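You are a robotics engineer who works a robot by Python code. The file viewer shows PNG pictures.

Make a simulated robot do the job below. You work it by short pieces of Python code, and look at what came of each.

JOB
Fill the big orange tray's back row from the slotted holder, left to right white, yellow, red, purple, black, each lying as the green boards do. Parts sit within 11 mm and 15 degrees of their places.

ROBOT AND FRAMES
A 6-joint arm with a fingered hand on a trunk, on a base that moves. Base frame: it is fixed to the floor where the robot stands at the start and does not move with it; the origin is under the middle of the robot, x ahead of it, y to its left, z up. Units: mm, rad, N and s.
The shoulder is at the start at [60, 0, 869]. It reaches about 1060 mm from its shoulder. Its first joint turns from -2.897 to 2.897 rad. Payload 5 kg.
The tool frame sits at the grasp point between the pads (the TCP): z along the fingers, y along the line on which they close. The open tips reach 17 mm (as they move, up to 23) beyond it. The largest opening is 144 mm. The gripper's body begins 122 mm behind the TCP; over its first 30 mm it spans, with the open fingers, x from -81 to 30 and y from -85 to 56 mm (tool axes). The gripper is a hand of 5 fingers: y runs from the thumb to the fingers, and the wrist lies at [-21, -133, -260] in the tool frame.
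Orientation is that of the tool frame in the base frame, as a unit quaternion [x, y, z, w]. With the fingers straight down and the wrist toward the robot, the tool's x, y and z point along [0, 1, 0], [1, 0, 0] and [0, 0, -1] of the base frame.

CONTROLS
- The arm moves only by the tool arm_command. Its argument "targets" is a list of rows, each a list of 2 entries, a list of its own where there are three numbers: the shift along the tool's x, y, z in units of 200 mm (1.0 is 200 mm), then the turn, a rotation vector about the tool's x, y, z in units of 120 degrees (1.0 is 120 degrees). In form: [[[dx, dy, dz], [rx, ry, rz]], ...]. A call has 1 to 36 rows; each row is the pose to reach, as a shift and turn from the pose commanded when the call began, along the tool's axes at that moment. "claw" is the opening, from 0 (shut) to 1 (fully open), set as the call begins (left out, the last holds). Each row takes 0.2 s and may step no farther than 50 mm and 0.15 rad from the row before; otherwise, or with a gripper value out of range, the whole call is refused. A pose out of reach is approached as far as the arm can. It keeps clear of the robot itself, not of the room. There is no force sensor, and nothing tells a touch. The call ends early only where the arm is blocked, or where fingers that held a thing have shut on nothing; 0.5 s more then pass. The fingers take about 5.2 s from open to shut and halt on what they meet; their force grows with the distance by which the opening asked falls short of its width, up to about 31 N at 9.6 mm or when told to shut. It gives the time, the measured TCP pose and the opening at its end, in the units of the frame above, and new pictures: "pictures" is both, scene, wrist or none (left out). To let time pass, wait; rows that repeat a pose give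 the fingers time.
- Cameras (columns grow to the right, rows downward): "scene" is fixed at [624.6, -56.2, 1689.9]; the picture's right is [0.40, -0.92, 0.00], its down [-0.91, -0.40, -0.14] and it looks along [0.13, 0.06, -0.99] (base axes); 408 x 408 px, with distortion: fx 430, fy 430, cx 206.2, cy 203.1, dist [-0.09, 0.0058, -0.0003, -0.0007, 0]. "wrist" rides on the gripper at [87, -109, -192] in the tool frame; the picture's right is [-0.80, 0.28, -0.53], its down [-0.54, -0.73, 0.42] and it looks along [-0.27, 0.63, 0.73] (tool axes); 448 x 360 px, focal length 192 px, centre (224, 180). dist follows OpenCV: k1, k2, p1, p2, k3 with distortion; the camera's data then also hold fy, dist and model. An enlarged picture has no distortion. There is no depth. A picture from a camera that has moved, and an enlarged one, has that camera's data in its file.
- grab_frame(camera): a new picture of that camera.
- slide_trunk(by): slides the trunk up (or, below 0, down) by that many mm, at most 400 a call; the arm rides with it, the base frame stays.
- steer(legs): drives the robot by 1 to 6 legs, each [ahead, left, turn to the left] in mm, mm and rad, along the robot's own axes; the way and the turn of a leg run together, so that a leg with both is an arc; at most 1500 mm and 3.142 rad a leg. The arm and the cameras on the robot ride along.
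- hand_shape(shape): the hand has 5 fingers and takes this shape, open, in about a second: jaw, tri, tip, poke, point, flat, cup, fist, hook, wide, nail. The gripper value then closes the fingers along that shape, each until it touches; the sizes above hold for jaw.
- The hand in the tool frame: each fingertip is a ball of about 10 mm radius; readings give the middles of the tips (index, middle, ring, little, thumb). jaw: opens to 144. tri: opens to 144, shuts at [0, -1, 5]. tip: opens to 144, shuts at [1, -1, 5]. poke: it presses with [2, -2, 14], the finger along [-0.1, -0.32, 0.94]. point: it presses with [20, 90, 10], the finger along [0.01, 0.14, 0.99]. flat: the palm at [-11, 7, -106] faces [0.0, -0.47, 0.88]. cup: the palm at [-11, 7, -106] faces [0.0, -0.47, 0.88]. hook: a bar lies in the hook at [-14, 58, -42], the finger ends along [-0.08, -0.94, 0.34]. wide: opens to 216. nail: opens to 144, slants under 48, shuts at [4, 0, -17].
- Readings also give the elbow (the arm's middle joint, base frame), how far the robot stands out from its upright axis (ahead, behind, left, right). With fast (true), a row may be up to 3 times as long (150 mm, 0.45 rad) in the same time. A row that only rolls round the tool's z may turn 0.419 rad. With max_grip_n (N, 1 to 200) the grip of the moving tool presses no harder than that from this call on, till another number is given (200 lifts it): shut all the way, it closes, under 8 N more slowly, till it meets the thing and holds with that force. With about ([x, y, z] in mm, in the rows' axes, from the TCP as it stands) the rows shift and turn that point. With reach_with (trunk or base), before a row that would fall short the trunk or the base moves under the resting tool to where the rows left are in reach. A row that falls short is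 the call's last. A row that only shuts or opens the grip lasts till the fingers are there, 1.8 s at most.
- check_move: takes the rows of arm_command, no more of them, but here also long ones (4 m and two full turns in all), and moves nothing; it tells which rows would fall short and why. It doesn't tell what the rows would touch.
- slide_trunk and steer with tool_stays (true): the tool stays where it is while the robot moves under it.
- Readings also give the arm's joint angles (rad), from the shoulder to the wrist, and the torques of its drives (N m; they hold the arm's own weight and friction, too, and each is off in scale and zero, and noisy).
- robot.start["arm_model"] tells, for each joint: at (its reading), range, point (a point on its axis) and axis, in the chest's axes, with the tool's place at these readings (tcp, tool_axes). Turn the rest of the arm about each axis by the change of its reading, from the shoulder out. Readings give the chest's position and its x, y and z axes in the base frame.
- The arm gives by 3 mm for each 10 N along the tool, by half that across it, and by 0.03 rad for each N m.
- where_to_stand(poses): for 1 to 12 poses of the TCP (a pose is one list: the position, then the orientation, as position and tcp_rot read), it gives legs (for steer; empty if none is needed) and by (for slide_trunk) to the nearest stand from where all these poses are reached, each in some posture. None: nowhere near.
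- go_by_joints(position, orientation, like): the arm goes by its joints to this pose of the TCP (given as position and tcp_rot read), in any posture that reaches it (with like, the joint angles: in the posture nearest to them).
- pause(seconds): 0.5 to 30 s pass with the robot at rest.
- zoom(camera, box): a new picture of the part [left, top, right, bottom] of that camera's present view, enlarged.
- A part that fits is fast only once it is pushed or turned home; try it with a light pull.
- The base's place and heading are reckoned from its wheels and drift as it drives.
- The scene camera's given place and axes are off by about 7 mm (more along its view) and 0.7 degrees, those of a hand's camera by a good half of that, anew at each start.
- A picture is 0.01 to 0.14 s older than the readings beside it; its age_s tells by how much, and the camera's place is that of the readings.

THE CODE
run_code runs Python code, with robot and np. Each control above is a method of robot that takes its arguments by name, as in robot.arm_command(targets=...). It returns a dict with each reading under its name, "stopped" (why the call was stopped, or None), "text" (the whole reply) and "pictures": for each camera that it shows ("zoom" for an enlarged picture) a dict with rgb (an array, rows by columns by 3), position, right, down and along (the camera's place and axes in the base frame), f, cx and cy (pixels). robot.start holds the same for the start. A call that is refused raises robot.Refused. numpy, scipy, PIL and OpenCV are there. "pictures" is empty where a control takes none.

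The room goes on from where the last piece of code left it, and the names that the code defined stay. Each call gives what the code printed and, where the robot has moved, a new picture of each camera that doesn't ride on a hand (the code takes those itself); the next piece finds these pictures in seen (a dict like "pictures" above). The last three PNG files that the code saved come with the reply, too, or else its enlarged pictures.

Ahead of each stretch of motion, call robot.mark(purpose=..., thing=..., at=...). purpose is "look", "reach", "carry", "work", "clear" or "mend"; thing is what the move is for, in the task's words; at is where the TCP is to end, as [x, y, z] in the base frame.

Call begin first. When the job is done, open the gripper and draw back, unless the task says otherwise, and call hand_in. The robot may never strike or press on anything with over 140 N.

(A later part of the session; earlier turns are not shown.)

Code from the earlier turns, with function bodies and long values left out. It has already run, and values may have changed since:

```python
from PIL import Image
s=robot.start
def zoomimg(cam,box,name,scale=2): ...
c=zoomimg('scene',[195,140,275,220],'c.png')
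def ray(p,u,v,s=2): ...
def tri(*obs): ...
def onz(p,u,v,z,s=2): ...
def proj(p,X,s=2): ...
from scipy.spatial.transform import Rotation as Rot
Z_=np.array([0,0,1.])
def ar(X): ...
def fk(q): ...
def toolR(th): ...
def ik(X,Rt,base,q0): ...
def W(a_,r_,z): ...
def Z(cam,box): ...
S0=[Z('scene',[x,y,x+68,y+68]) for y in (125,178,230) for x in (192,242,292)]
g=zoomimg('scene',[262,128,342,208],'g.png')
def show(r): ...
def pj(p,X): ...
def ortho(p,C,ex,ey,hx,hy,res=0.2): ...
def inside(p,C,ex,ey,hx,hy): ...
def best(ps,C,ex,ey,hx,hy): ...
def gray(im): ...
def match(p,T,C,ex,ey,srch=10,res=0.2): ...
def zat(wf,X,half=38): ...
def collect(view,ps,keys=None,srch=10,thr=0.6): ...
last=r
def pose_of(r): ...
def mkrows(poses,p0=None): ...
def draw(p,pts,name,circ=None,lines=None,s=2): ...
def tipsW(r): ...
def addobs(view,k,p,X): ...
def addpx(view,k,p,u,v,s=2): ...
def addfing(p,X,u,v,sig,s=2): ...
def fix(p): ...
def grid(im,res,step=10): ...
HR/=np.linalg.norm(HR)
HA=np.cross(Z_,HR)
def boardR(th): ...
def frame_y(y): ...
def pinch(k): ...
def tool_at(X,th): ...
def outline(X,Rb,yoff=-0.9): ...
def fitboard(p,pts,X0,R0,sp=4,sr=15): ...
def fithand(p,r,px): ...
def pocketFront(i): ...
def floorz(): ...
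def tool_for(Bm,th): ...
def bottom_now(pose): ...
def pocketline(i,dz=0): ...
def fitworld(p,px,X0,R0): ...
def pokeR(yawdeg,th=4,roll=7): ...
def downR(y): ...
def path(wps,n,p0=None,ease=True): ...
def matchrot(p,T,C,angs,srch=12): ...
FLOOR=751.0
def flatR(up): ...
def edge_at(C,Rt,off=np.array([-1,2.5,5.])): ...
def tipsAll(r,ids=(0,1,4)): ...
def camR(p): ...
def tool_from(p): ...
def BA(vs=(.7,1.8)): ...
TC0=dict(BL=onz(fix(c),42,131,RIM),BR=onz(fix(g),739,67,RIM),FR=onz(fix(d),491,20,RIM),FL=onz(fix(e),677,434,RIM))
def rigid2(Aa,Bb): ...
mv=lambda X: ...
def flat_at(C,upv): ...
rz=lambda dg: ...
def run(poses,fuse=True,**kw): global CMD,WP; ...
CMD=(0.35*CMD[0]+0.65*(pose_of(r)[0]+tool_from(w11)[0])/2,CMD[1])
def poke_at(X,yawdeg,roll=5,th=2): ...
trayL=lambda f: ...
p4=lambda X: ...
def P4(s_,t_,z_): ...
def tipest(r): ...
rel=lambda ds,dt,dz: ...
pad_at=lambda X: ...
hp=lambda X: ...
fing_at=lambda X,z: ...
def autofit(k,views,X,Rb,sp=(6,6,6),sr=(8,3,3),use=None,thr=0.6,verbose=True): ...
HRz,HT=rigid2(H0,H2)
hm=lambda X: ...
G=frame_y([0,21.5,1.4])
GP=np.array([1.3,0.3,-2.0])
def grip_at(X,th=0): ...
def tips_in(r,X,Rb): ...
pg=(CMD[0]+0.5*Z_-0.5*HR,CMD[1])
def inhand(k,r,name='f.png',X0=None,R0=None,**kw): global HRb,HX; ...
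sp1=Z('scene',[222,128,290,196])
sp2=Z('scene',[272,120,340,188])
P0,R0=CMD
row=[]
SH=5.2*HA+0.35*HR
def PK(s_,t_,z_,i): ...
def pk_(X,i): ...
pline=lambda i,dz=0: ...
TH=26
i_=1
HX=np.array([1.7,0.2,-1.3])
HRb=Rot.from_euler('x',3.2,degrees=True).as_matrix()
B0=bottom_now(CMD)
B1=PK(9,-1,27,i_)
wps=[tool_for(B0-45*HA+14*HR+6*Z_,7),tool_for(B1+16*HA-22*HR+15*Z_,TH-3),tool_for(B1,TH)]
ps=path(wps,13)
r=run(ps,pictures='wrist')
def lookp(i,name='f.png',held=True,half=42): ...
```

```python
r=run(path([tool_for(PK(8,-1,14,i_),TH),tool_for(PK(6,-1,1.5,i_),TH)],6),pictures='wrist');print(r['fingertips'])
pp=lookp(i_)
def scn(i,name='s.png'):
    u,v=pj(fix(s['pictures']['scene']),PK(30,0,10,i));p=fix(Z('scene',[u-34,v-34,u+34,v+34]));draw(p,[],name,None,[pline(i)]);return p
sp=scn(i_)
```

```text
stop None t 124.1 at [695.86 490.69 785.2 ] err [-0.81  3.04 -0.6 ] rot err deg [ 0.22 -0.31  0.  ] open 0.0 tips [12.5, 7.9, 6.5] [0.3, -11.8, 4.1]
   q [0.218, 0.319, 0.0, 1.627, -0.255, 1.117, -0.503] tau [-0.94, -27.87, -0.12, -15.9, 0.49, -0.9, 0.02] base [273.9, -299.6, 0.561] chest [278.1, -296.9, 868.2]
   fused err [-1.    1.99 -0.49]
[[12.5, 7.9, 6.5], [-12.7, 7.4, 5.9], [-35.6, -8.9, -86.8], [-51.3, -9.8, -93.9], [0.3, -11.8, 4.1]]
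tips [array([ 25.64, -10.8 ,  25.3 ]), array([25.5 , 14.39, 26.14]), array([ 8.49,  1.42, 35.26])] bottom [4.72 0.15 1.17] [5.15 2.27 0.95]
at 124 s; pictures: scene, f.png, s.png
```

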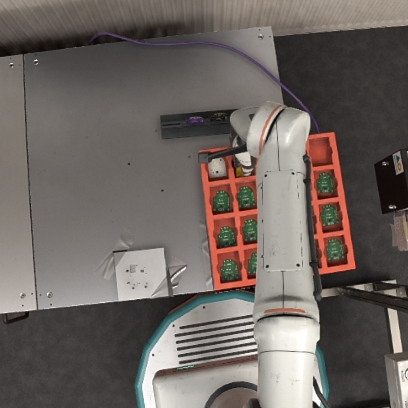

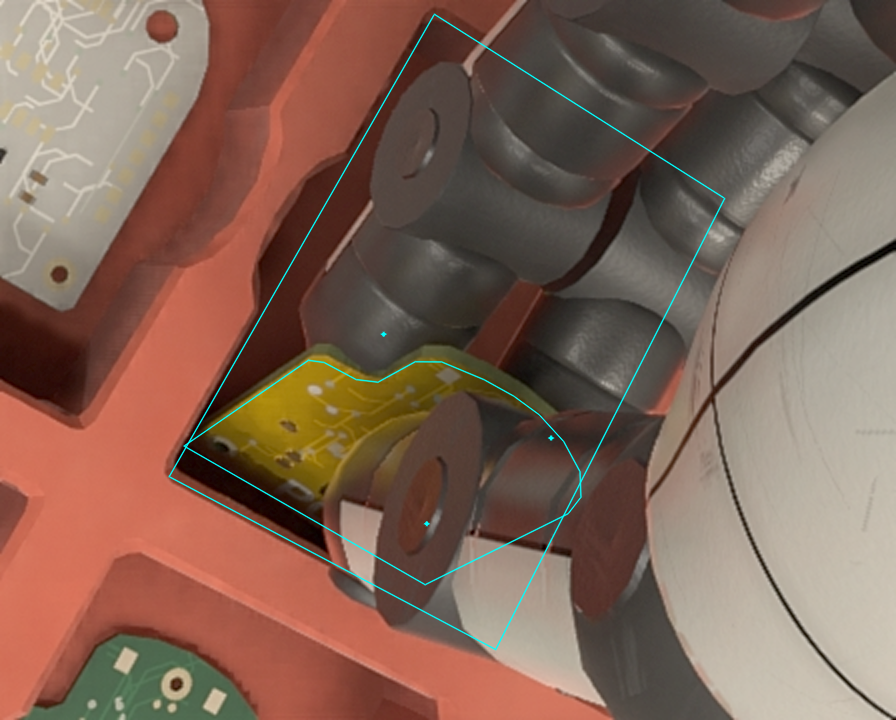

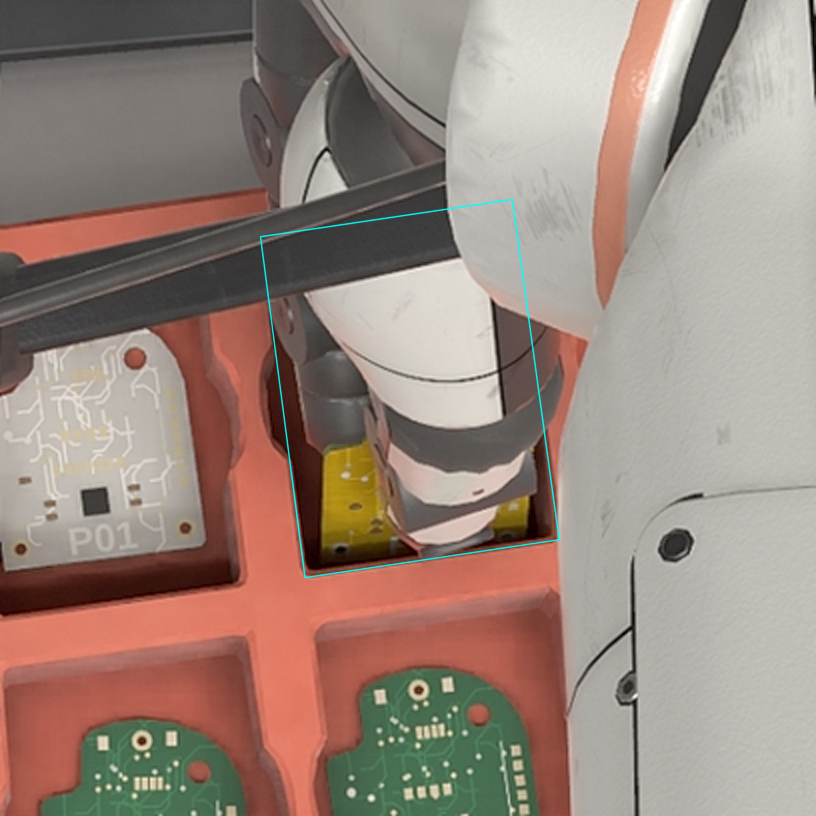

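```python
X,e_=tri((pp,418,144),(sp,289,316));print('DIP',pk_(X,i_),e_)
X,e_=tri((pp,222,446),(sp,341,550));print('ringL',pk_(X,i_),e_)
Pq,Rq=CMD
relh=lambda ds,dt,dz:(Pq+ds*HA+dt*HR+dz*Z_,Rq)
robot.mark(purpose='clear',thing='yellow board',at=relh(20,0,30)[0].round().tolist())
r=run([relh(0,-.5,0),relh(0,-1,1),relh(0,-1,3),relh(0,-1,5),relh(0,-1,6)],claw=26/144,pictures='wrist',fuse=False);print(r['fingertips'])
pp=lookp(i_,held=False);sp=scn(i_)
```

```text
DIP [ 44.91 -21.61  34.86] [0.3, 0.3]
ringL [  6.26 -14.86   3.86] [0.3, 0.3]
stop None t 126.6 at [696.28 487.9  792.  ] err [ 0.22 -0.05  0.52] rot err deg [ 0.21  0.08 -0.17] open 25.9 tips [13.2, 22.7, 6.1] [0.0, -25.3, 5.6]
   q [0.22, 0.314, 0.0, 1.618, -0.251, 1.131, -0.511] tau [-1.19, -26.99, 0.52, -16.46, 0.34, -0.78, 0.0] base [273.9, -299.6, 0.561] chest [278.2, -296.9, 868.2]
   fused err [-0.16  0.18  0.52]
[[13.2, 22.7, 6.1], [-12.0, 24.0, 5.7], [-34.8, -9.6, -77.4], [-52.4, -12.4, -87.9], [0.0, -25.3, 5.6]]
tips [array([ 39.46, -11.87,  26.6 ]), array([40.89, 13.33, 26.38]), array([-4.52,  1.53, 45.69])] bottom [ 4.8  -0.32  7.74] [ 5.49 -0.78  7.76]
at 127 s; pictures: scene, f.png, s.png
```

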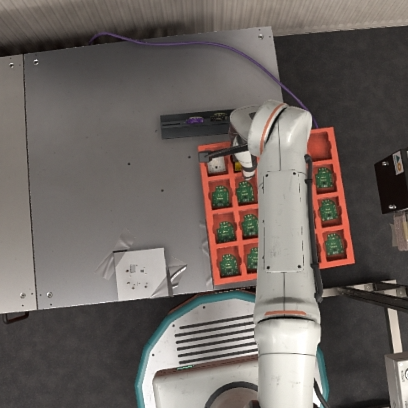

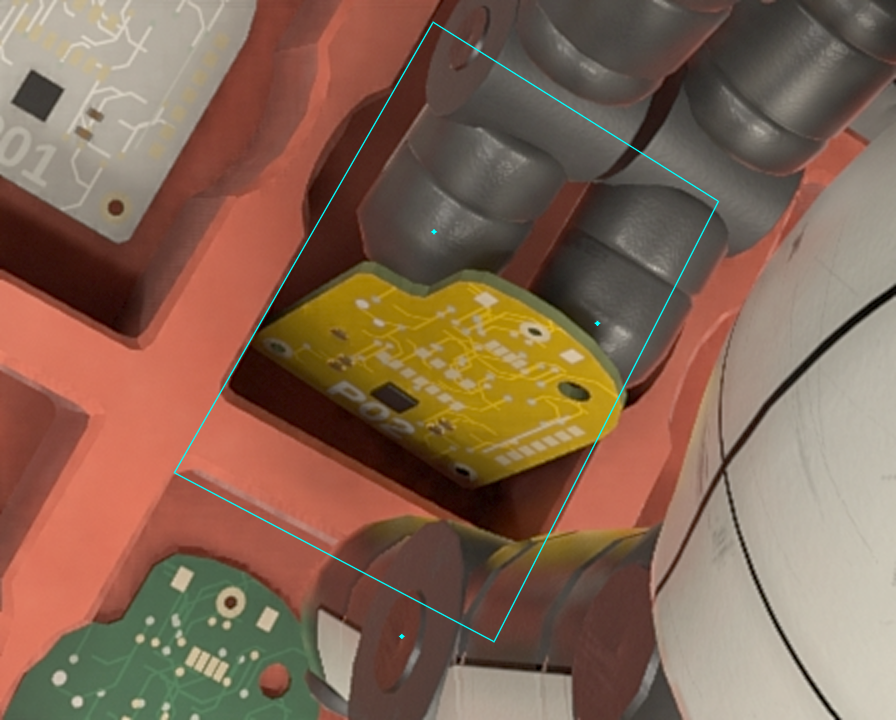

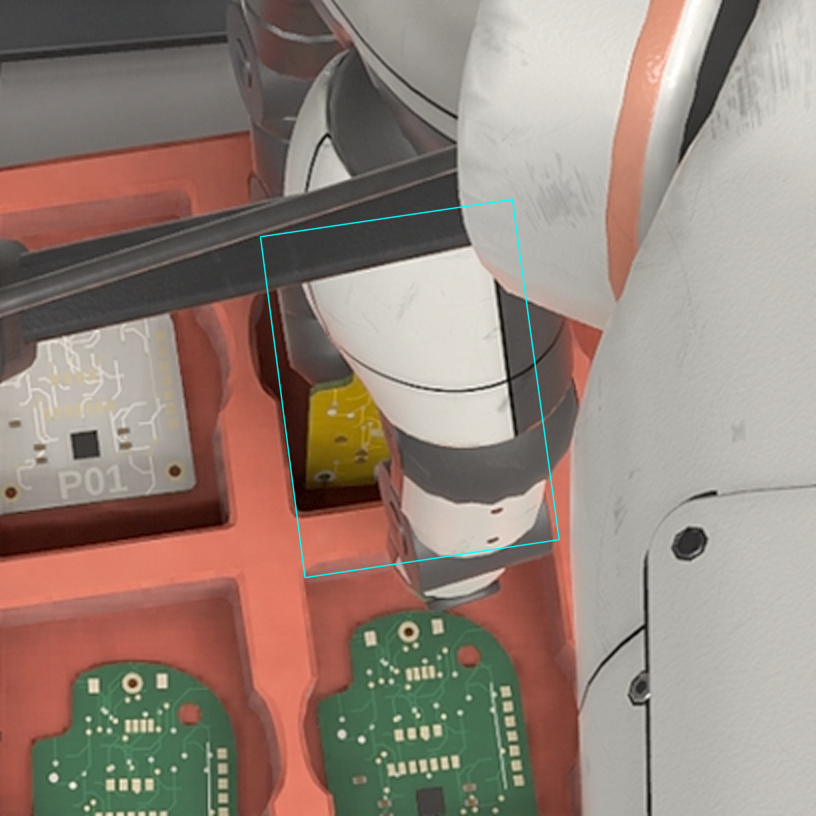

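```python
Pq,Rq=CMD
r=run([relh(1,0,3),relh(2.5,0,5.5),relh(6,0,6.5),relh(10,0,7),relh(14,0,7),relh(18,0,7),relh(22,0,7.5),relh(25,0,9),relh(28,0,14),relh(30,0,22)],pictures='wrist');print(r['fingertips'])
pp=lookp(i_,held=False,half=50);sp=scn(i_)
```

```text
stop None t 129.0 at [726.54 488.27 813.  ] err [ 0.51 -0.62 -0.48] rot err deg [ 0.06  0.03 -0.17] open 25.9 tips [13.2, 22.7, 6.1] [0.0, -25.3, 5.6]
   q [0.209, 0.38, 0.0, 1.471, -0.288, 1.227, -0.527] tau [-1.49, -28.7, -0.4, -16.52, 0.33, -0.71, 0.01] base [273.9, -299.6, 0.561] chest [278.1, -296.9, 868.2]
   fused err [-0.04 -0.47  0.4 ]
[[13.2, 22.7, 6.1], [-12.2, 22.9, 5.7], [-34.8, -9.6, -77.4], [-52.4, -12.4, -87.9], [0.0, -25.3, 5.6]]
tips [array([ 69.42, -12.61,  49.41]), array([69.83, 12.79, 49.6 ]), array([25.4 ,  0.8 , 68.41])] bottom [34.79 -1.08 30.47] [35.84 -1.34 28.72]
at 129 s; pictures: scene, f.png, s.png
```

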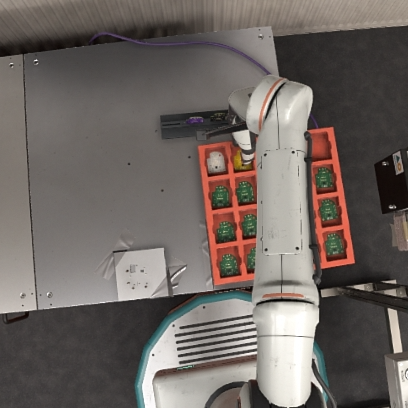

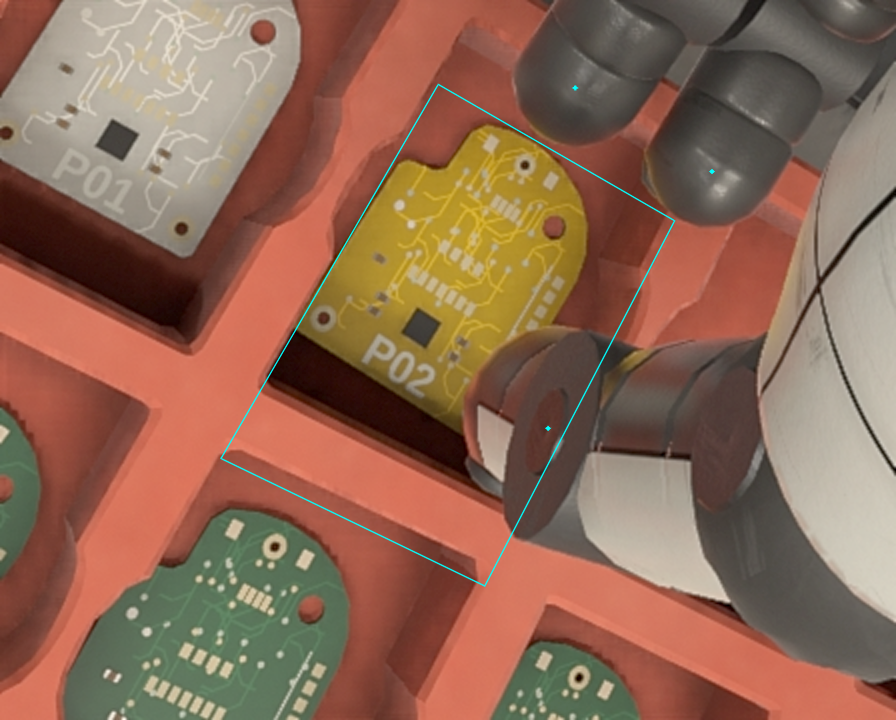

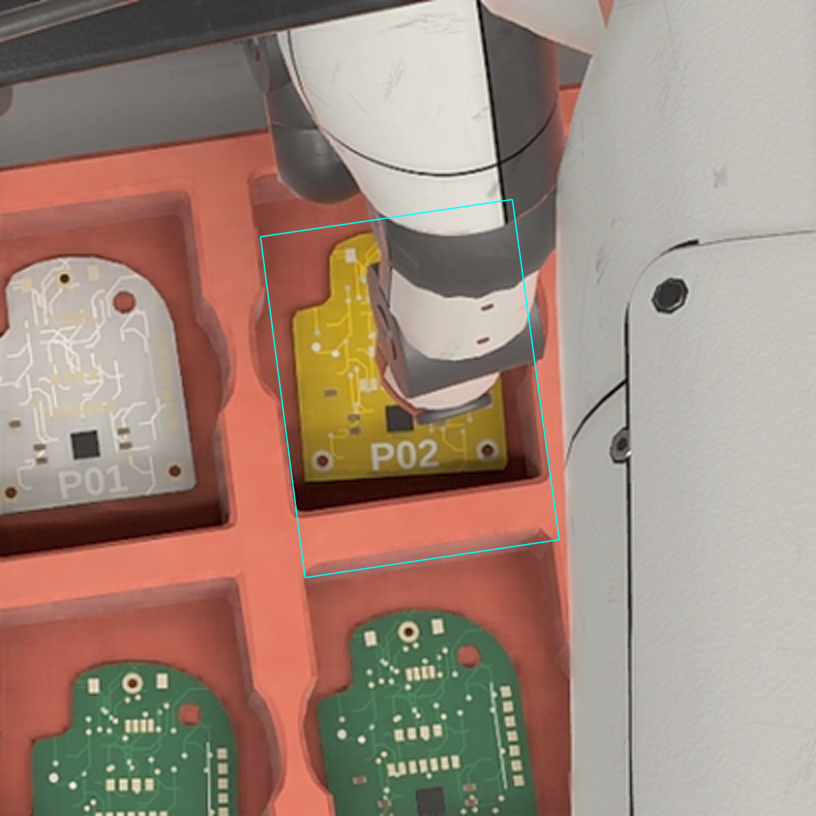

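```python
GP=np.array([1.5,0.3,-0.6])
def reach(k,name,via):
    global gB,XB,RBd
    gB=hm(pinch(k));print(ar(gB))
    robot.mark(purpose='reach',thing=name,at=grip_at(gB)[0].round().tolist())
    ps=path(via+[grip_at(gB-10*HA+38*Z_,2),grip_at(gB+20*Z_),grip_at(gB)],16)
    for P,Rm in ps:
        t=P+Rm@[0,24,6]
        assert abs((t-gB)@HA)>17 or t[2]>793+16,ar(t)
    r=run(ps,claw=29/144,pictures='wrist');print(r['fingertips'])
    p=fix(zat(WP,gB-10*Z_,34));XB,RBd=autofit(k,[p],gB,HRz@boardR(0),sp=(2,5,0.3));tips_in(r,XB,RBd)
    Pc,Rc_=tool_from(WP);print('slot point in tool',Rc_.T@(XB+RBd@[0,0,31]+31*Z_-Pc))
    draw(p,[],'f.png',[(t,10) for t in tipsAll(r)],[outline(XB,RBd)]);return r
gR=hm(pinch('R'))
r=reach('R','red board',[grip_at(gR-50*HA-28*HR+42*Z_,13)])
```

```text
[807.65 558.31 783.37]
stop None t 132.6 at [808.86 560.64 783.4 ] err [1.55 0.85 0.65] rot err deg [ 0.23 -0.05  0.03] open 28.0 tips [14.0, 25.1, 6.2] [-0.5, -26.4, 4.8]
   q [0.34, 0.361, 0.0, 1.679, 0.288, 0.515, -0.721] tau [-0.56, -29.45, 0.3, -16.93, 0.86, -1.71, 0.02] base [273.9, -299.6, 0.561] chest [278.2, -297.0, 868.2]
   fused err [0.85 0.6  0.27]
[[14.0, 25.1, 6.2], [-11.7, 24.2, 6.3], [-34.8, -9.6, -77.4], [-52.4, -12.4, -87.9], [-0.5, -26.4, 4.8]]
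R n [(0, 0, 0.94), (0, 1, 0.96), (0, 2, 0.96), (0, 3, 0.77), (0, 4, 0.96), (0, 5, 0.89)] cost 0.8 
  at [804.58 558.29 783.38] rot(pitch,roll,yaw) [-5.62 -0.19  1.44] view shifts [-0.05 -0.05  0.07]
tips in board [array([12.4 , 27.72,  8.09]), array([-13.3 ,  26.87,   8.27]), array([ -2.21, -23.66,   4.85])]
slot point in tool [ 1.61  0.11 -0.88]
at 133 s; pictures: scene, f.png
```

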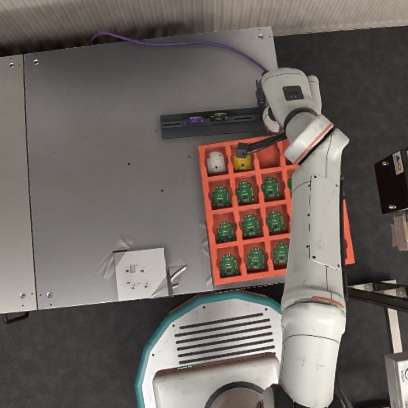

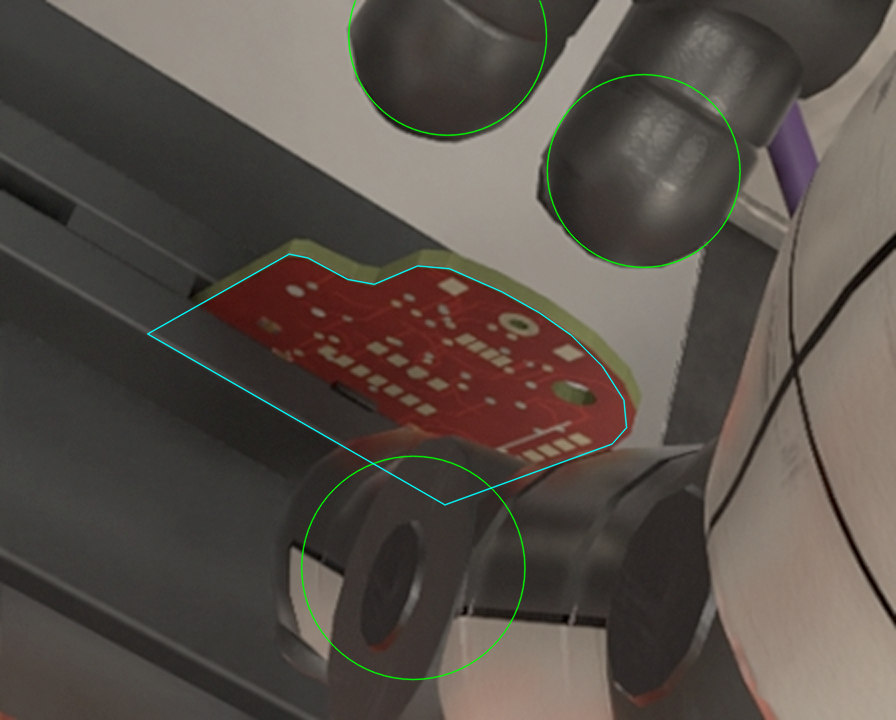

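```python
def grab(k,name,i,corr=np.zeros(3)):
    pg=(CMD[0]+corr,CMD[1])
    r=run([pg]*6,claw=0,max_grip_n=3);print(r['fingertips'])
    assert r['stopped'] is None and r['fingertips'][2][2]<-83
    robot.mark(purpose='carry',thing=name,at=PK(18,0,37,i).round().tolist())
    P0,R0=CMD
    r=run([(P0+dz*Z_,R0) for dz in (3,8,15,24,35,44)],pictures='wrist');print(r['fingertips'])
    inhand(k,r);return r
def corners(name='o.png'):
    row=[]
    for k in ('BL','BR','FL','FR'):
        u,v=pj(fix(s['pictures']['scene']),TC0[k]+10*HA);p=fix(Z('scene',[u-34,v-34,u+34,v+34]));row.append(grid(ortho(p,TC0[k],HR,-HA,30,30,0.2),0.2))
    Image.fromarray(np.vstack([np.hstack(row),np.hstack([grid(ortho(fix(p),TC0[k],HR,-HA,30,30,0.2),0.2) for k,p in (('BL',c),('BR',g),('FL',S0[6]),('FR',S0[8]))])])).save(name)
corners()
r=grab('R','red board',2)
```

```text
stop None t 134.7 at [808.94 560.7  783.9 ] err [1.08 0.51 0.97] rot err deg [ 0.23 -0.05  0.03] open 0.0 tips [11.9, 8.4, 5.3] [0.8, -11.2, 4.8]
   q [0.34, 0.361, 0.0, 1.677, 0.288, 0.517, -0.721] tau [-0.95, -28.15, 0.6, -16.58, 0.7, -1.64, 0.07] base [273.9, -299.6, 0.561] chest [278.2, -297.0, 868.2]
   fused err [0.42 0.26 0.62]
[[11.9, 8.4, 5.3], [-13.0, 8.4, 5.8], [-34.7, -9.7, -85.4], [-51.1, -10.1, -94.3], [0.8, -11.2, 4.8]]
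stop None t 136.3 at [808.54 559.63 825.1 ] err [ 0.4  -0.72 -2.23] rot err deg [ 0.23 -0.05  0.03] open 0.0 tips [11.9, 8.4, 5.3] [0.8, -11.2, 4.8]
   q [0.339, 0.321, 0.0, 1.625, 0.194, 0.616, -0.672] tau [-0.94, -28.56, 0.63, -17.13, 0.77, -1.7, 0.17] base [273.9, -299.6, 0.561] chest [278.2, -297.0, 868.2]
   fused err [-0.64 -0.47 -2.23]
[[11.9, 8.4, 5.3], [-12.3, 6.9, 5.2], [-34.7, -9.7, -85.4], [-51.1, -10.1, -94.3], [0.8, -11.2, 4.8]]
R n [(0, 1, 0.94), (0, 5, 0.76)] cost 0.4 
  at [807.55 558.24 826.07] rot(pitch,roll,yaw) [ 1.33 -1.16  2.82] view shifts [0.13 0.15 0.1 ]
in hand [ 1.94  1.06 -0.91] [ 4.84 -1.26  1.32] tips in board [array([10.26,  7.6 ,  5.35]), array([-13.97,   6.68,   5.89]), array([ -1.28, -11.7 ,   6.75])]
at 136 s; pictures: scene, o.png, f.png
```

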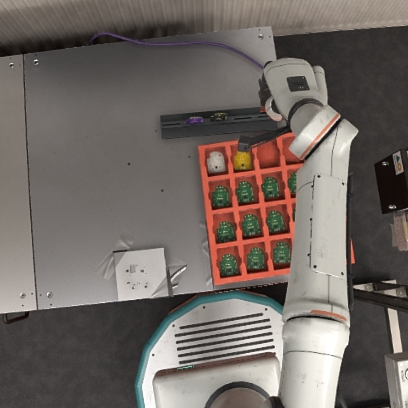

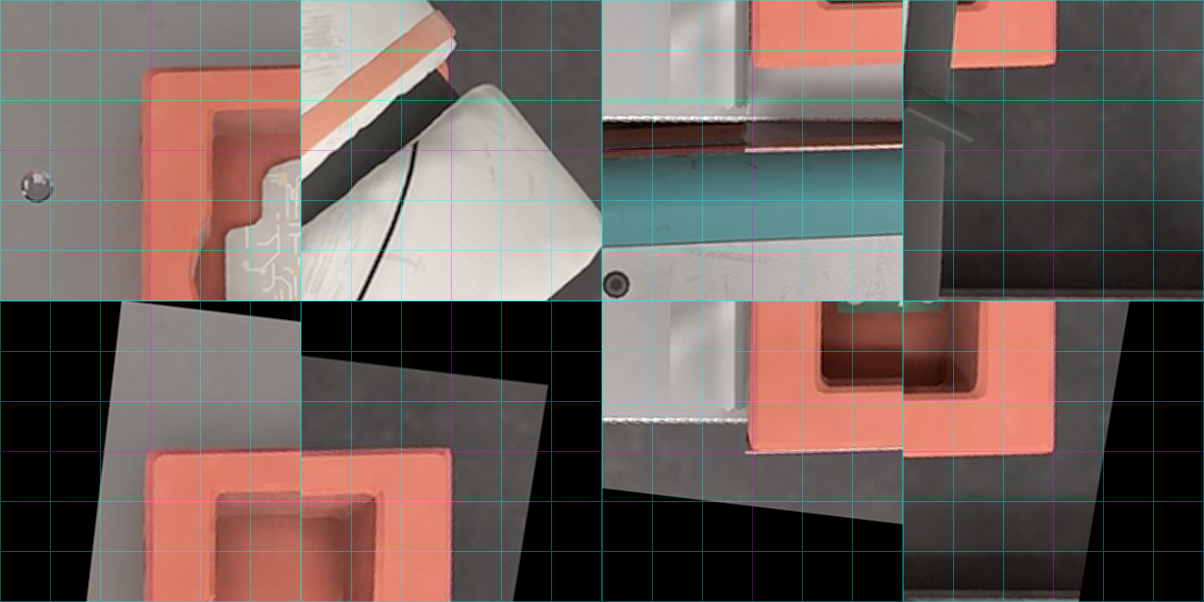

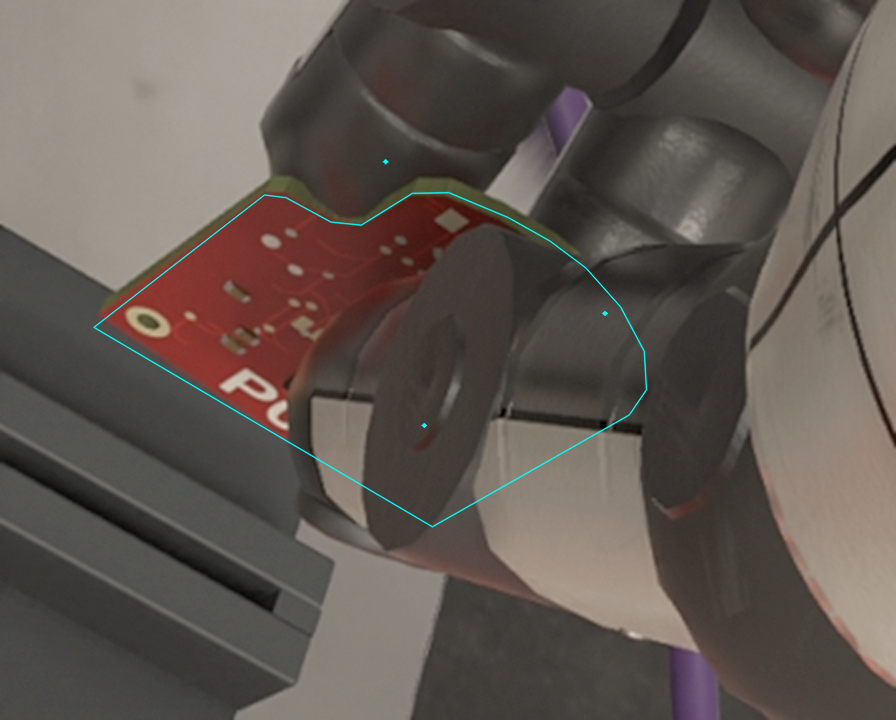

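```python
SH=16.7*HA-0.4*HR;TH=20;i_=2
HX=np.array([1.7,0.6,-1.0]);HRb=Rot.from_euler('x',3.6,degrees=True).as_matrix()
def carry(i):
    B0=bottom_now(CMD);B1=PK(8,-1,27,i);lat=(B1-B0)@HR;print(ar(B0),ar(B1))
    wps=[tool_for(B0-42*HA+0.1*lat*HR+8*Z_,6),tool_for(B1+16*HA-0.15*lat*HR+15*Z_,TH-3),tool_for(B1,TH)]
    ps=path(wps,12+int(abs(lat)/60));t=robot.check_move(targets=mkrows(ps))['text'];assert t.startswith('every row'),t
    r=run(ps,pictures='wrist');print(r['fingertips']);return r
r=carry(i_);pp=lookp(i_);sp=scn(i_)
```

```text
[808.43 558.38 788.62] [693.76 543.16 778.  ]
stop None t 139.2 at [705.9  545.87 813.  ] err [-0.04  0.63 -0.2 ] rot err deg [ 0.24  0.04 -0.03] open 0.0 tips [11.9, 8.4, 5.3] [0.8, -11.2, 4.8]
   q [0.33, 0.286, 0.0, 1.613, -0.159, 1.058, -0.634] tau [-1.76, -26.73, 0.76, -16.89, 0.61, -1.12, 0.08] base [273.9, -299.6, 0.561] chest [278.2, -297.1, 868.2]
   fused err [0.19 0.86 0.67]
[[11.9, 8.4, 5.3], [-12.3, 6.9, 5.2], [-34.7, -9.7, -85.4], [-51.1, -10.1, -94.3], [0.8, -11.2, 4.8]]
tips [array([ 27.21, -10.11,  56.24]), array([25.82, 14.09, 56.8 ]), array([ 8.59,  0.99, 62.37])] bottom [ 8.27  0.14 28.61] [ 7.84 -0.39 26.85]
at 139 s; pictures: scene, f.png, s.png
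```

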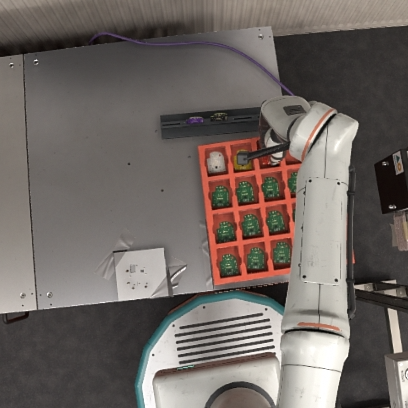

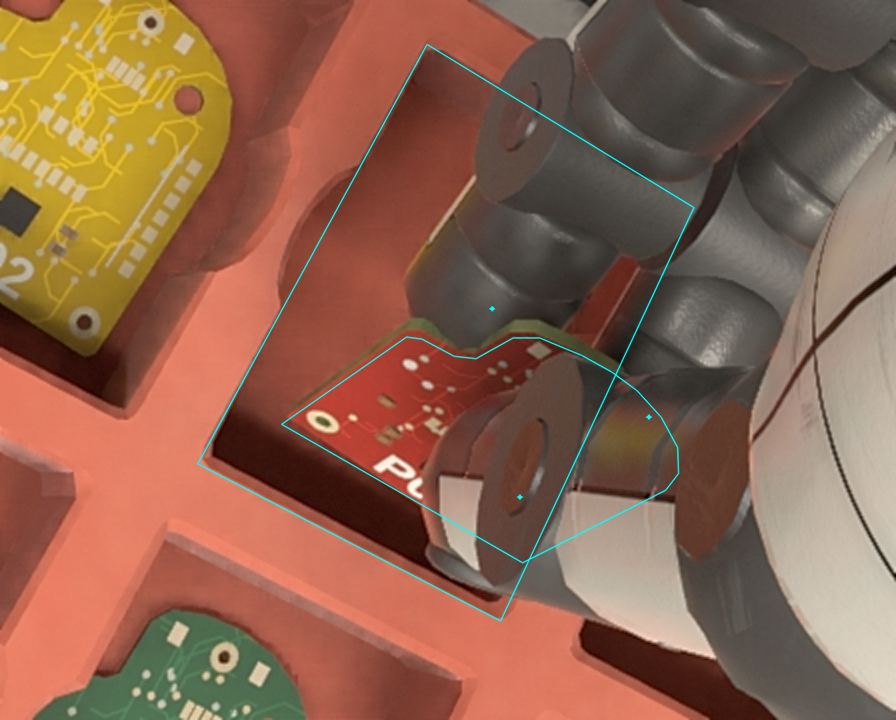

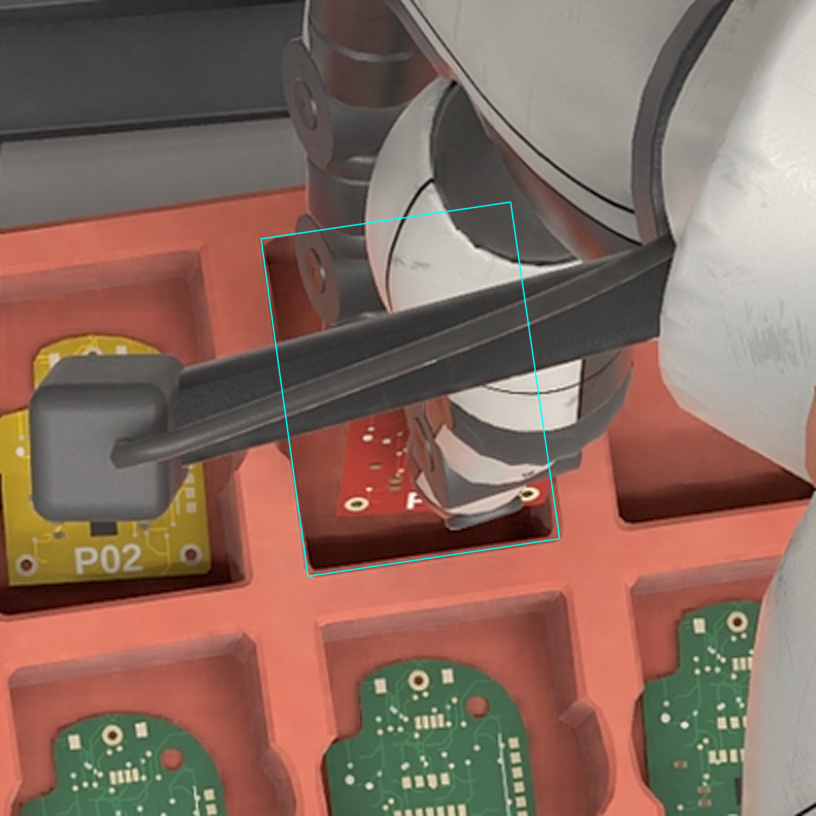

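```python
def measure_hover(i,pp,sp,wL,sL,sR):
    L,e_=tri((pp,*wL),(sp,*sL));Rr=onz(sp,*sR,L[2]);dv=pk_(Rr,i)-pk_(L,i);yw=np.degrees(np.arctan2(dv[0],dv[1]))
    Bm=(L+Rr)/2+boardR(TH)@[0,0.9,3.9];print('ringL',pk_(L,i),e_,'len',np.linalg.norm(dv),'yaw',yw,'bottom',pk_(Bm,i));return Bm,yw
Bm,yw=measure_hover(i_,pp,sp,(321,421),(356,504),(528,493))
def place(i,name,Bm,yw):
    global Pq,Rq
    P0,R0=CMD
    at=lambda B,f:(B+rz(-yw*f)@(P0-Bm),rz(-yw*f)@R0)
    r=run(path([at(PK(7.5,-1,15,i),.5),at(PK(6.5,-1,1.5,i),.7)],5),fuse=False)
    assert r['stopped'] is None
    Pq,Rq=CMD
    robot.mark(purpose='clear',thing=name,at=relh(28,0,24)[0].round().tolist())
    r=run([relh(0,0,2),relh(0,0,4),relh(0,0,5),relh(.5,0,5),relh(2,0,5.5),relh(5,0,6),relh(9,0,6),relh(13,0,6),relh(17,0,6),relh(21,0,6.5),relh(24,0,9),relh(26,0,15),relh(28,0,24)],claw=20/144,pictures='wrist');print(r['fingertips'])
    return r
assert abs(yw)<6 and abs(pk_(Bm,i_)[2]-27)<3
r=place(i_,'red board',Bm,yw)
pp=lookp(i_,held=False,half=50);sp=scn(i_)
```

```text
ringL [ 10.15 -14.06  27.81] [0.2, 0.2] len 31.60294555143562 yaw -3.467634102986841 bottom [ 8.71  1.71 23.84]
Traceback (most recent call last):
  File "code74", line 16, in <module>
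    assert abs(yw)<6 and abs(pk_(Bm,i_)[2]-27)<3
           ^^^^^^^^^^^^^^^^^^^^^^^^^^^^^^^^^^^^^
AssertionError
at 139 s; pictures: none, as the robot has not moved
```

```python
def measure_hover(i,pp,sp,wL,sL,sR):
    zr=bottom_now(CMD)[2]+3.7
    L=onz(sp,*sL,zr);Lw=onz(pp,*wL,zr);Rr=onz(sp,*sR,zr) if sR else L+30.9*(rz(-2)@HR)
    dv=pk_(Rr,i)-pk_(L,i);yw=np.degrees(np.arctan2(dv[0],dv[1]))
    Bm=(L+Rr)/2+0.3*(Lw-L)+boardR(TH)@[0,0.9,3.9];print('ringL',pk_(L,i),pk_(Lw,i),'len',np.linalg.norm(dv),'yaw',yw,'bottom',pk_(Bm,i));return Bm,yw
Bm,yw=measure_hover(i_,pp,sp,(321,421),(356,504),(528,493))
r=place(i_,'red board',Bm,yw)
pp=lookp(i_,held=False,half=50);sp=scn(i_)
```

```text
ringL [  9.24 -14.69  31.14] [  9.82 -14.96  31.14] len 31.554980271513347 yaw -3.079795959297651 bottom [ 8.08  0.99 27.17]
stop None t 140.6 at [704.78 542.72 788.  ] err [ 0.22 -0.58  0.03] rot err deg [ 0.02 -0.01  0.27] open 0.0 tips [11.9, 8.4, 5.3] [0.8, -11.2, 4.8]
   q [0.328, 0.298, 0.0, 1.662, -0.117, 0.986, -0.66] tau [-1.35, -26.96, -0.02, -15.81, 0.72, -1.12, 0.05] base [273.9, -299.6, 0.561] chest [278.2, -297.1, 868.2]
   fused err [-0.35 -0.85  0.41]
stop None t 143.6 at [731.47 545.12 812.9 ] err [-1.09  0.93  0.93] rot err deg [ 0.02 -0.01  0.27] open 19.5 tips [12.2, 19.5, 5.9] [-0.5, -21.2, 4.2]
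   q [0.314, 0.353, 0.0, 1.524, -0.162, 1.082, -0.658] tau [-0.67, -27.65, 0.11, -17.22, 0.54, -0.93, -0.02] base [273.9, -299.6, 0.561] chest [278.2, -297.0, 868.2]
   fused err [-1.02  0.32  0.9 ]
[[12.2, 19.5, 5.9], [-12.1, 19.8, 6.2], [-35.1, -9.2, -77.6], [-51.5, -11.7, -88.1], [-0.5, -21.2, 4.2]]
tips [array([ 62.42, -14.22,  50.62]), array([63.49, 10.05, 50.29]), array([24.36, -0.18, 63.84])] bottom [33.49 -2.65 26.66] [33.45 -1.47 26.7 ]
at 144 s; pictures: scene, f.png, s.png
```

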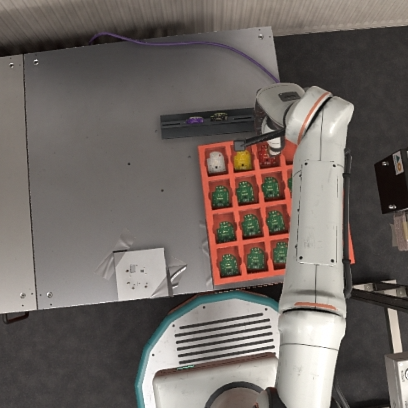

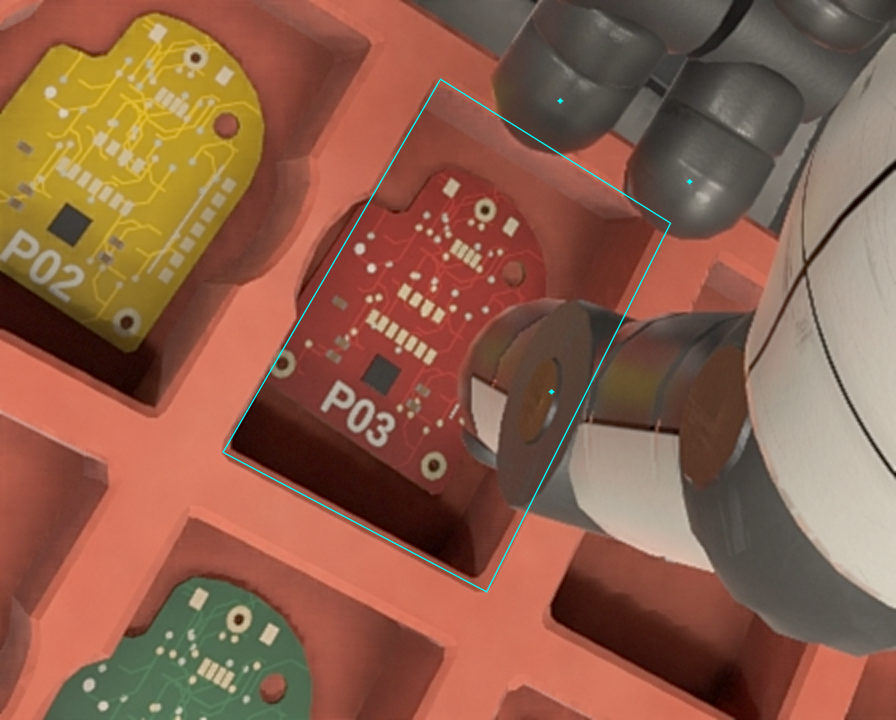

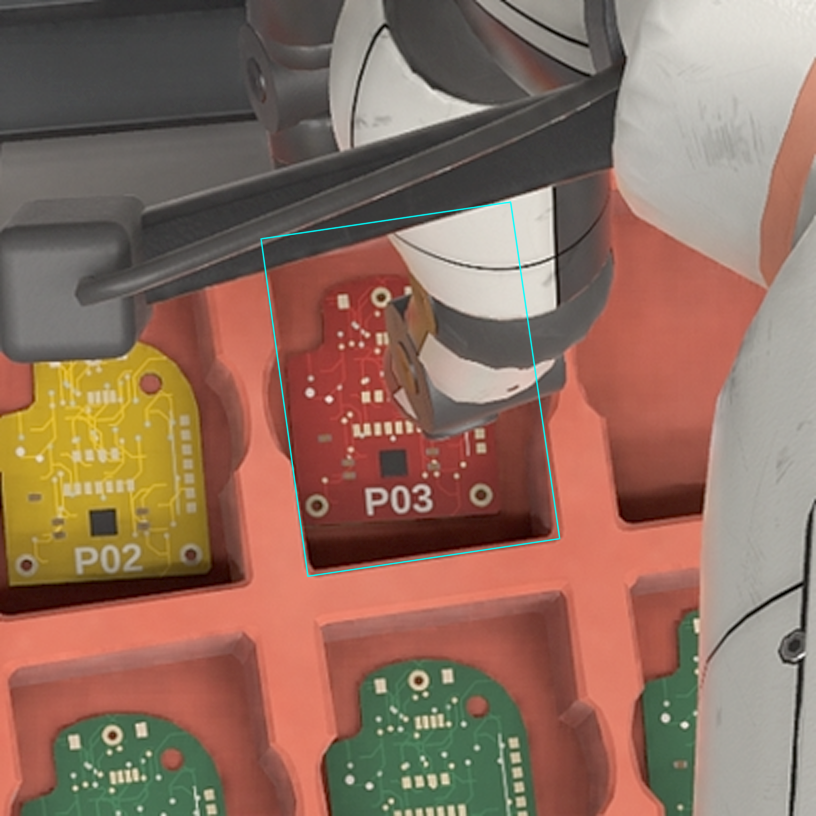

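```python
gP=hm(pinch('P'))
r=reach('P','purple board',[grip_at(gP-48*HA+60*HR+42*Z_,11)])
```

```text
[817.66 396.35 783.63]
stop None t 147.3 at [818.15 395.81 782.9 ] err [ 0.84 -2.02 -0.11] rot err deg [ 0.13  0.02 -0.12] open 27.0 tips [12.0, 24.5, 6.6] [-0.1, -25.9, 3.4]
   q [0.035, 0.311, 0.0, 1.751, -0.166, 0.428, -0.031] tau [-1.26, -28.54, 0.2, -16.63, 0.01, -2.3, 0.13] base [273.9, -299.6, 0.561] chest [278.0, -296.7, 868.2]
   fused err [-0.28 -1.95 -0.05]
[[12.0, 24.5, 6.6], [-12.5, 25.1, 5.2], [-35.1, -9.2, -77.6], [-51.5, -11.7, -88.1], [-0.1, -25.9, 3.4]]
P n [(0, 0, 0.95), (0, 1, 0.97), (0, 2, 0.96), (0, 3, 0.88), (0, 4, 0.97), (0, 5, 0.91)] cost 1.1 
  at [816.45 395.81 783.68] rot(pitch,roll,yaw) [ 0.26 -0.13  2.29] view shifts [-0.06  0.05  0.38]
tips in board [array([12.26, 24.14,  5.6 ]), array([-12.23,  25.08,   4.21]), array([ -0.72, -26.14,   5.77])]
slot point in tool [ 0.11  0.44 -0.63]
at 147 s; pictures: scene, f.png
```

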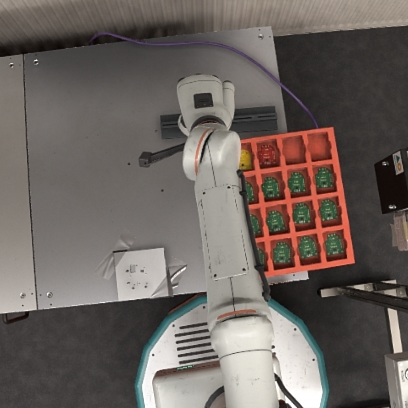

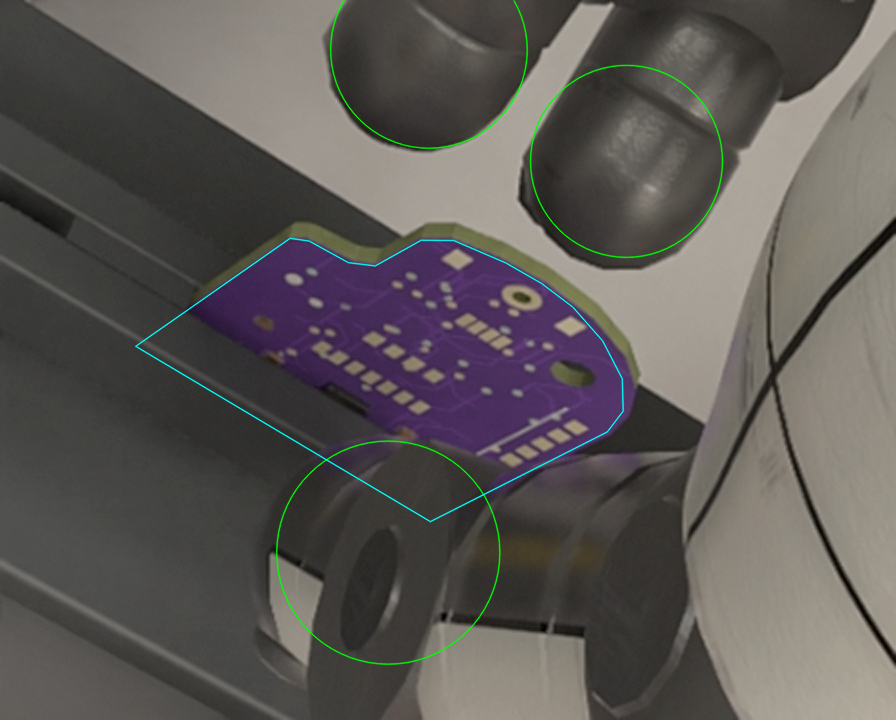

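```python
i_=3
r=grab('P','purple board',i_,1.2*HR-0.7*Z_)
assert r['stopped'] is None and r['fingertips'][2][2]<-83 and np.linalg.norm(HX-[1.7,0.6,-1.2])<2.5
HX=(HX+np.array([1.7,0.6,-1.0]))/2;HRb=Rot.from_euler('xz',[3.6,1.5],degrees=True).as_matrix()
r=carry(i_);pp=lookp(i_);sp=scn(i_)
```

```text
stop None t 148.9 at [818.21 397.25 782.2 ] err [ 1.12 -0.51 -0.08] rot err deg [ 0.13  0.02 -0.12] open 0.2 tips [13.2, 7.6, 5.9] [0.4, -11.5, 4.0]
   q [0.037, 0.312, 0.0, 1.751, -0.162, 0.426, -0.035] tau [-0.98, -28.34, 0.14, -16.82, 0.04, -2.25, 0.01] base [273.9, -299.6, 0.561] chest [278.0, -296.7, 868.2]
   fused err [ 0.57 -0.54 -0.39]
[[13.2, 7.6, 5.9], [-12.2, 8.5, 4.8], [-35.1, -10.3, -82.5], [-50.6, -11.6, -91.7], [0.4, -11.5, 4.0]]
Traceback (most recent call last):
  File "code77", line 3, in <module>
    r=grab('P','purple board',i_,1.2*HR-0.7*Z_)
  File "code72", line 5, in grab
    assert r['stopped'] is None and r['fingertips'][2][2]<-83
           ^^^^^^^^^^^^^^^^^^^^^^^^^^^^^^^^^^^^^^^^^^^^^^^^^^
AssertionError
at 149 s; pictures: scene
```

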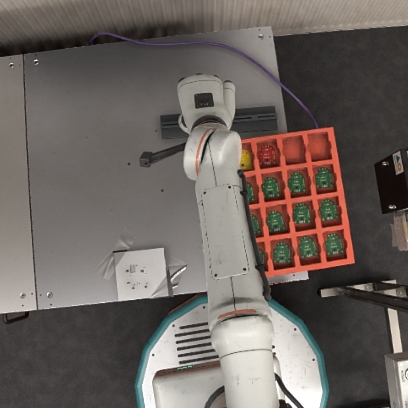

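```python
robot.mark(purpose='carry',thing='purple board',at=PK(18,0,37,i_).round().tolist())
P0,R0=CMD
r=run([(P0+dz*Z_,R0) for dz in (2,7,14,23,34,44)],pictures='wrist');print(r['fingertips'])
inhand('P',r,'f2.png')
assert r['stopped'] is None and r['fingertips'][2][2]<-83 and np.linalg.norm(HX-[1.7,0.6,-1.2])<2.5
HX=(HX+np.array([1.7,0.6,-1.0]))/2;HRb=Rot.from_euler('xz',[3.6,0],degrees=True).as_matrix()
r=carry(i_);pp=lookp(i_);sp=scn(i_)
```

```text
stop None t 150.6 at [818.28 396.36 826.1 ] err [ 0.82 -1.05  0.08] rot err deg [ 0.13  0.02 -0.12] open 0.2 tips [12.4, 7.2, 5.7] [0.1, -12.1, 5.4]
   q [0.037, 0.272, 0.0, 1.693, -0.183, 0.541, -0.077] tau [-1.35, -27.49, 0.39, -18.15, 0.22, -2.25, 0.0] base [273.9, -299.6, 0.561] chest [278.1, -296.7, 868.2]
   fused err [ 1.35 -0.42 -0.39]
[[12.4, 7.2, 5.7], [-11.7, 7.9, 6.2], [-35.6, -8.8, -86.3], [-52.2, -10.8, -94.5], [0.1, -12.1, 5.4]]
P n [(0, 1, 0.96), (0, 5, 0.79)] cost 0.1 
  at [819.42 396.46 825.68] rot(pitch,roll,yaw) [-0.6  -1.59  0.65] view shifts [-0.03 -0.08 -0.03]
in hand [ 1.17  0.06 -0.52] [ 3.07 -1.39 -0.55] tips in board [array([11.3 ,  7.57,  5.55]), array([-12.78,   8.08,   6.6 ]), array([ -0.8 , -11.83,   6.59])]
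[818.78 395.73 788.25] [693.37 601.2  778.  ]
stop None t 153.9 at [705.37 603.01 813.5 ] err [-0.52 -0.01  0.15] rot err deg [ 0.24  0.04 -0.03] open 0.2 tips [13.3, 6.5, 5.9] [0.4, -11.9, 4.1]
   q [0.428, 0.342, 0.0, 1.538, -0.134, 1.1, -0.757] tau [-1.1, -27.73, 0.17, -17.48, 0.65, -0.87, 0.1] base [273.9, -299.6, 0.561] chest [278.2, -297.2, 868.2]
   fused err [-0.9   0.28 -0.33]
[[13.3, 6.5, 5.9], [-11.7, 7.9, 6.2], [-35.6, -8.8, -86.3], [-52.2, -10.8, -94.5], [0.4, -11.9, 4.1]]
tips [array([ 23.8 , -12.27,  54.02]), array([25.07, 12.73, 53.3 ]), array([ 6.73,  0.66, 61.09])] bottom [ 6.41 -0.42 26.31] [ 7.33 -1.02 27.2 ]
at 154 s; pictures: scene, f2.png, f.png, s.png
```

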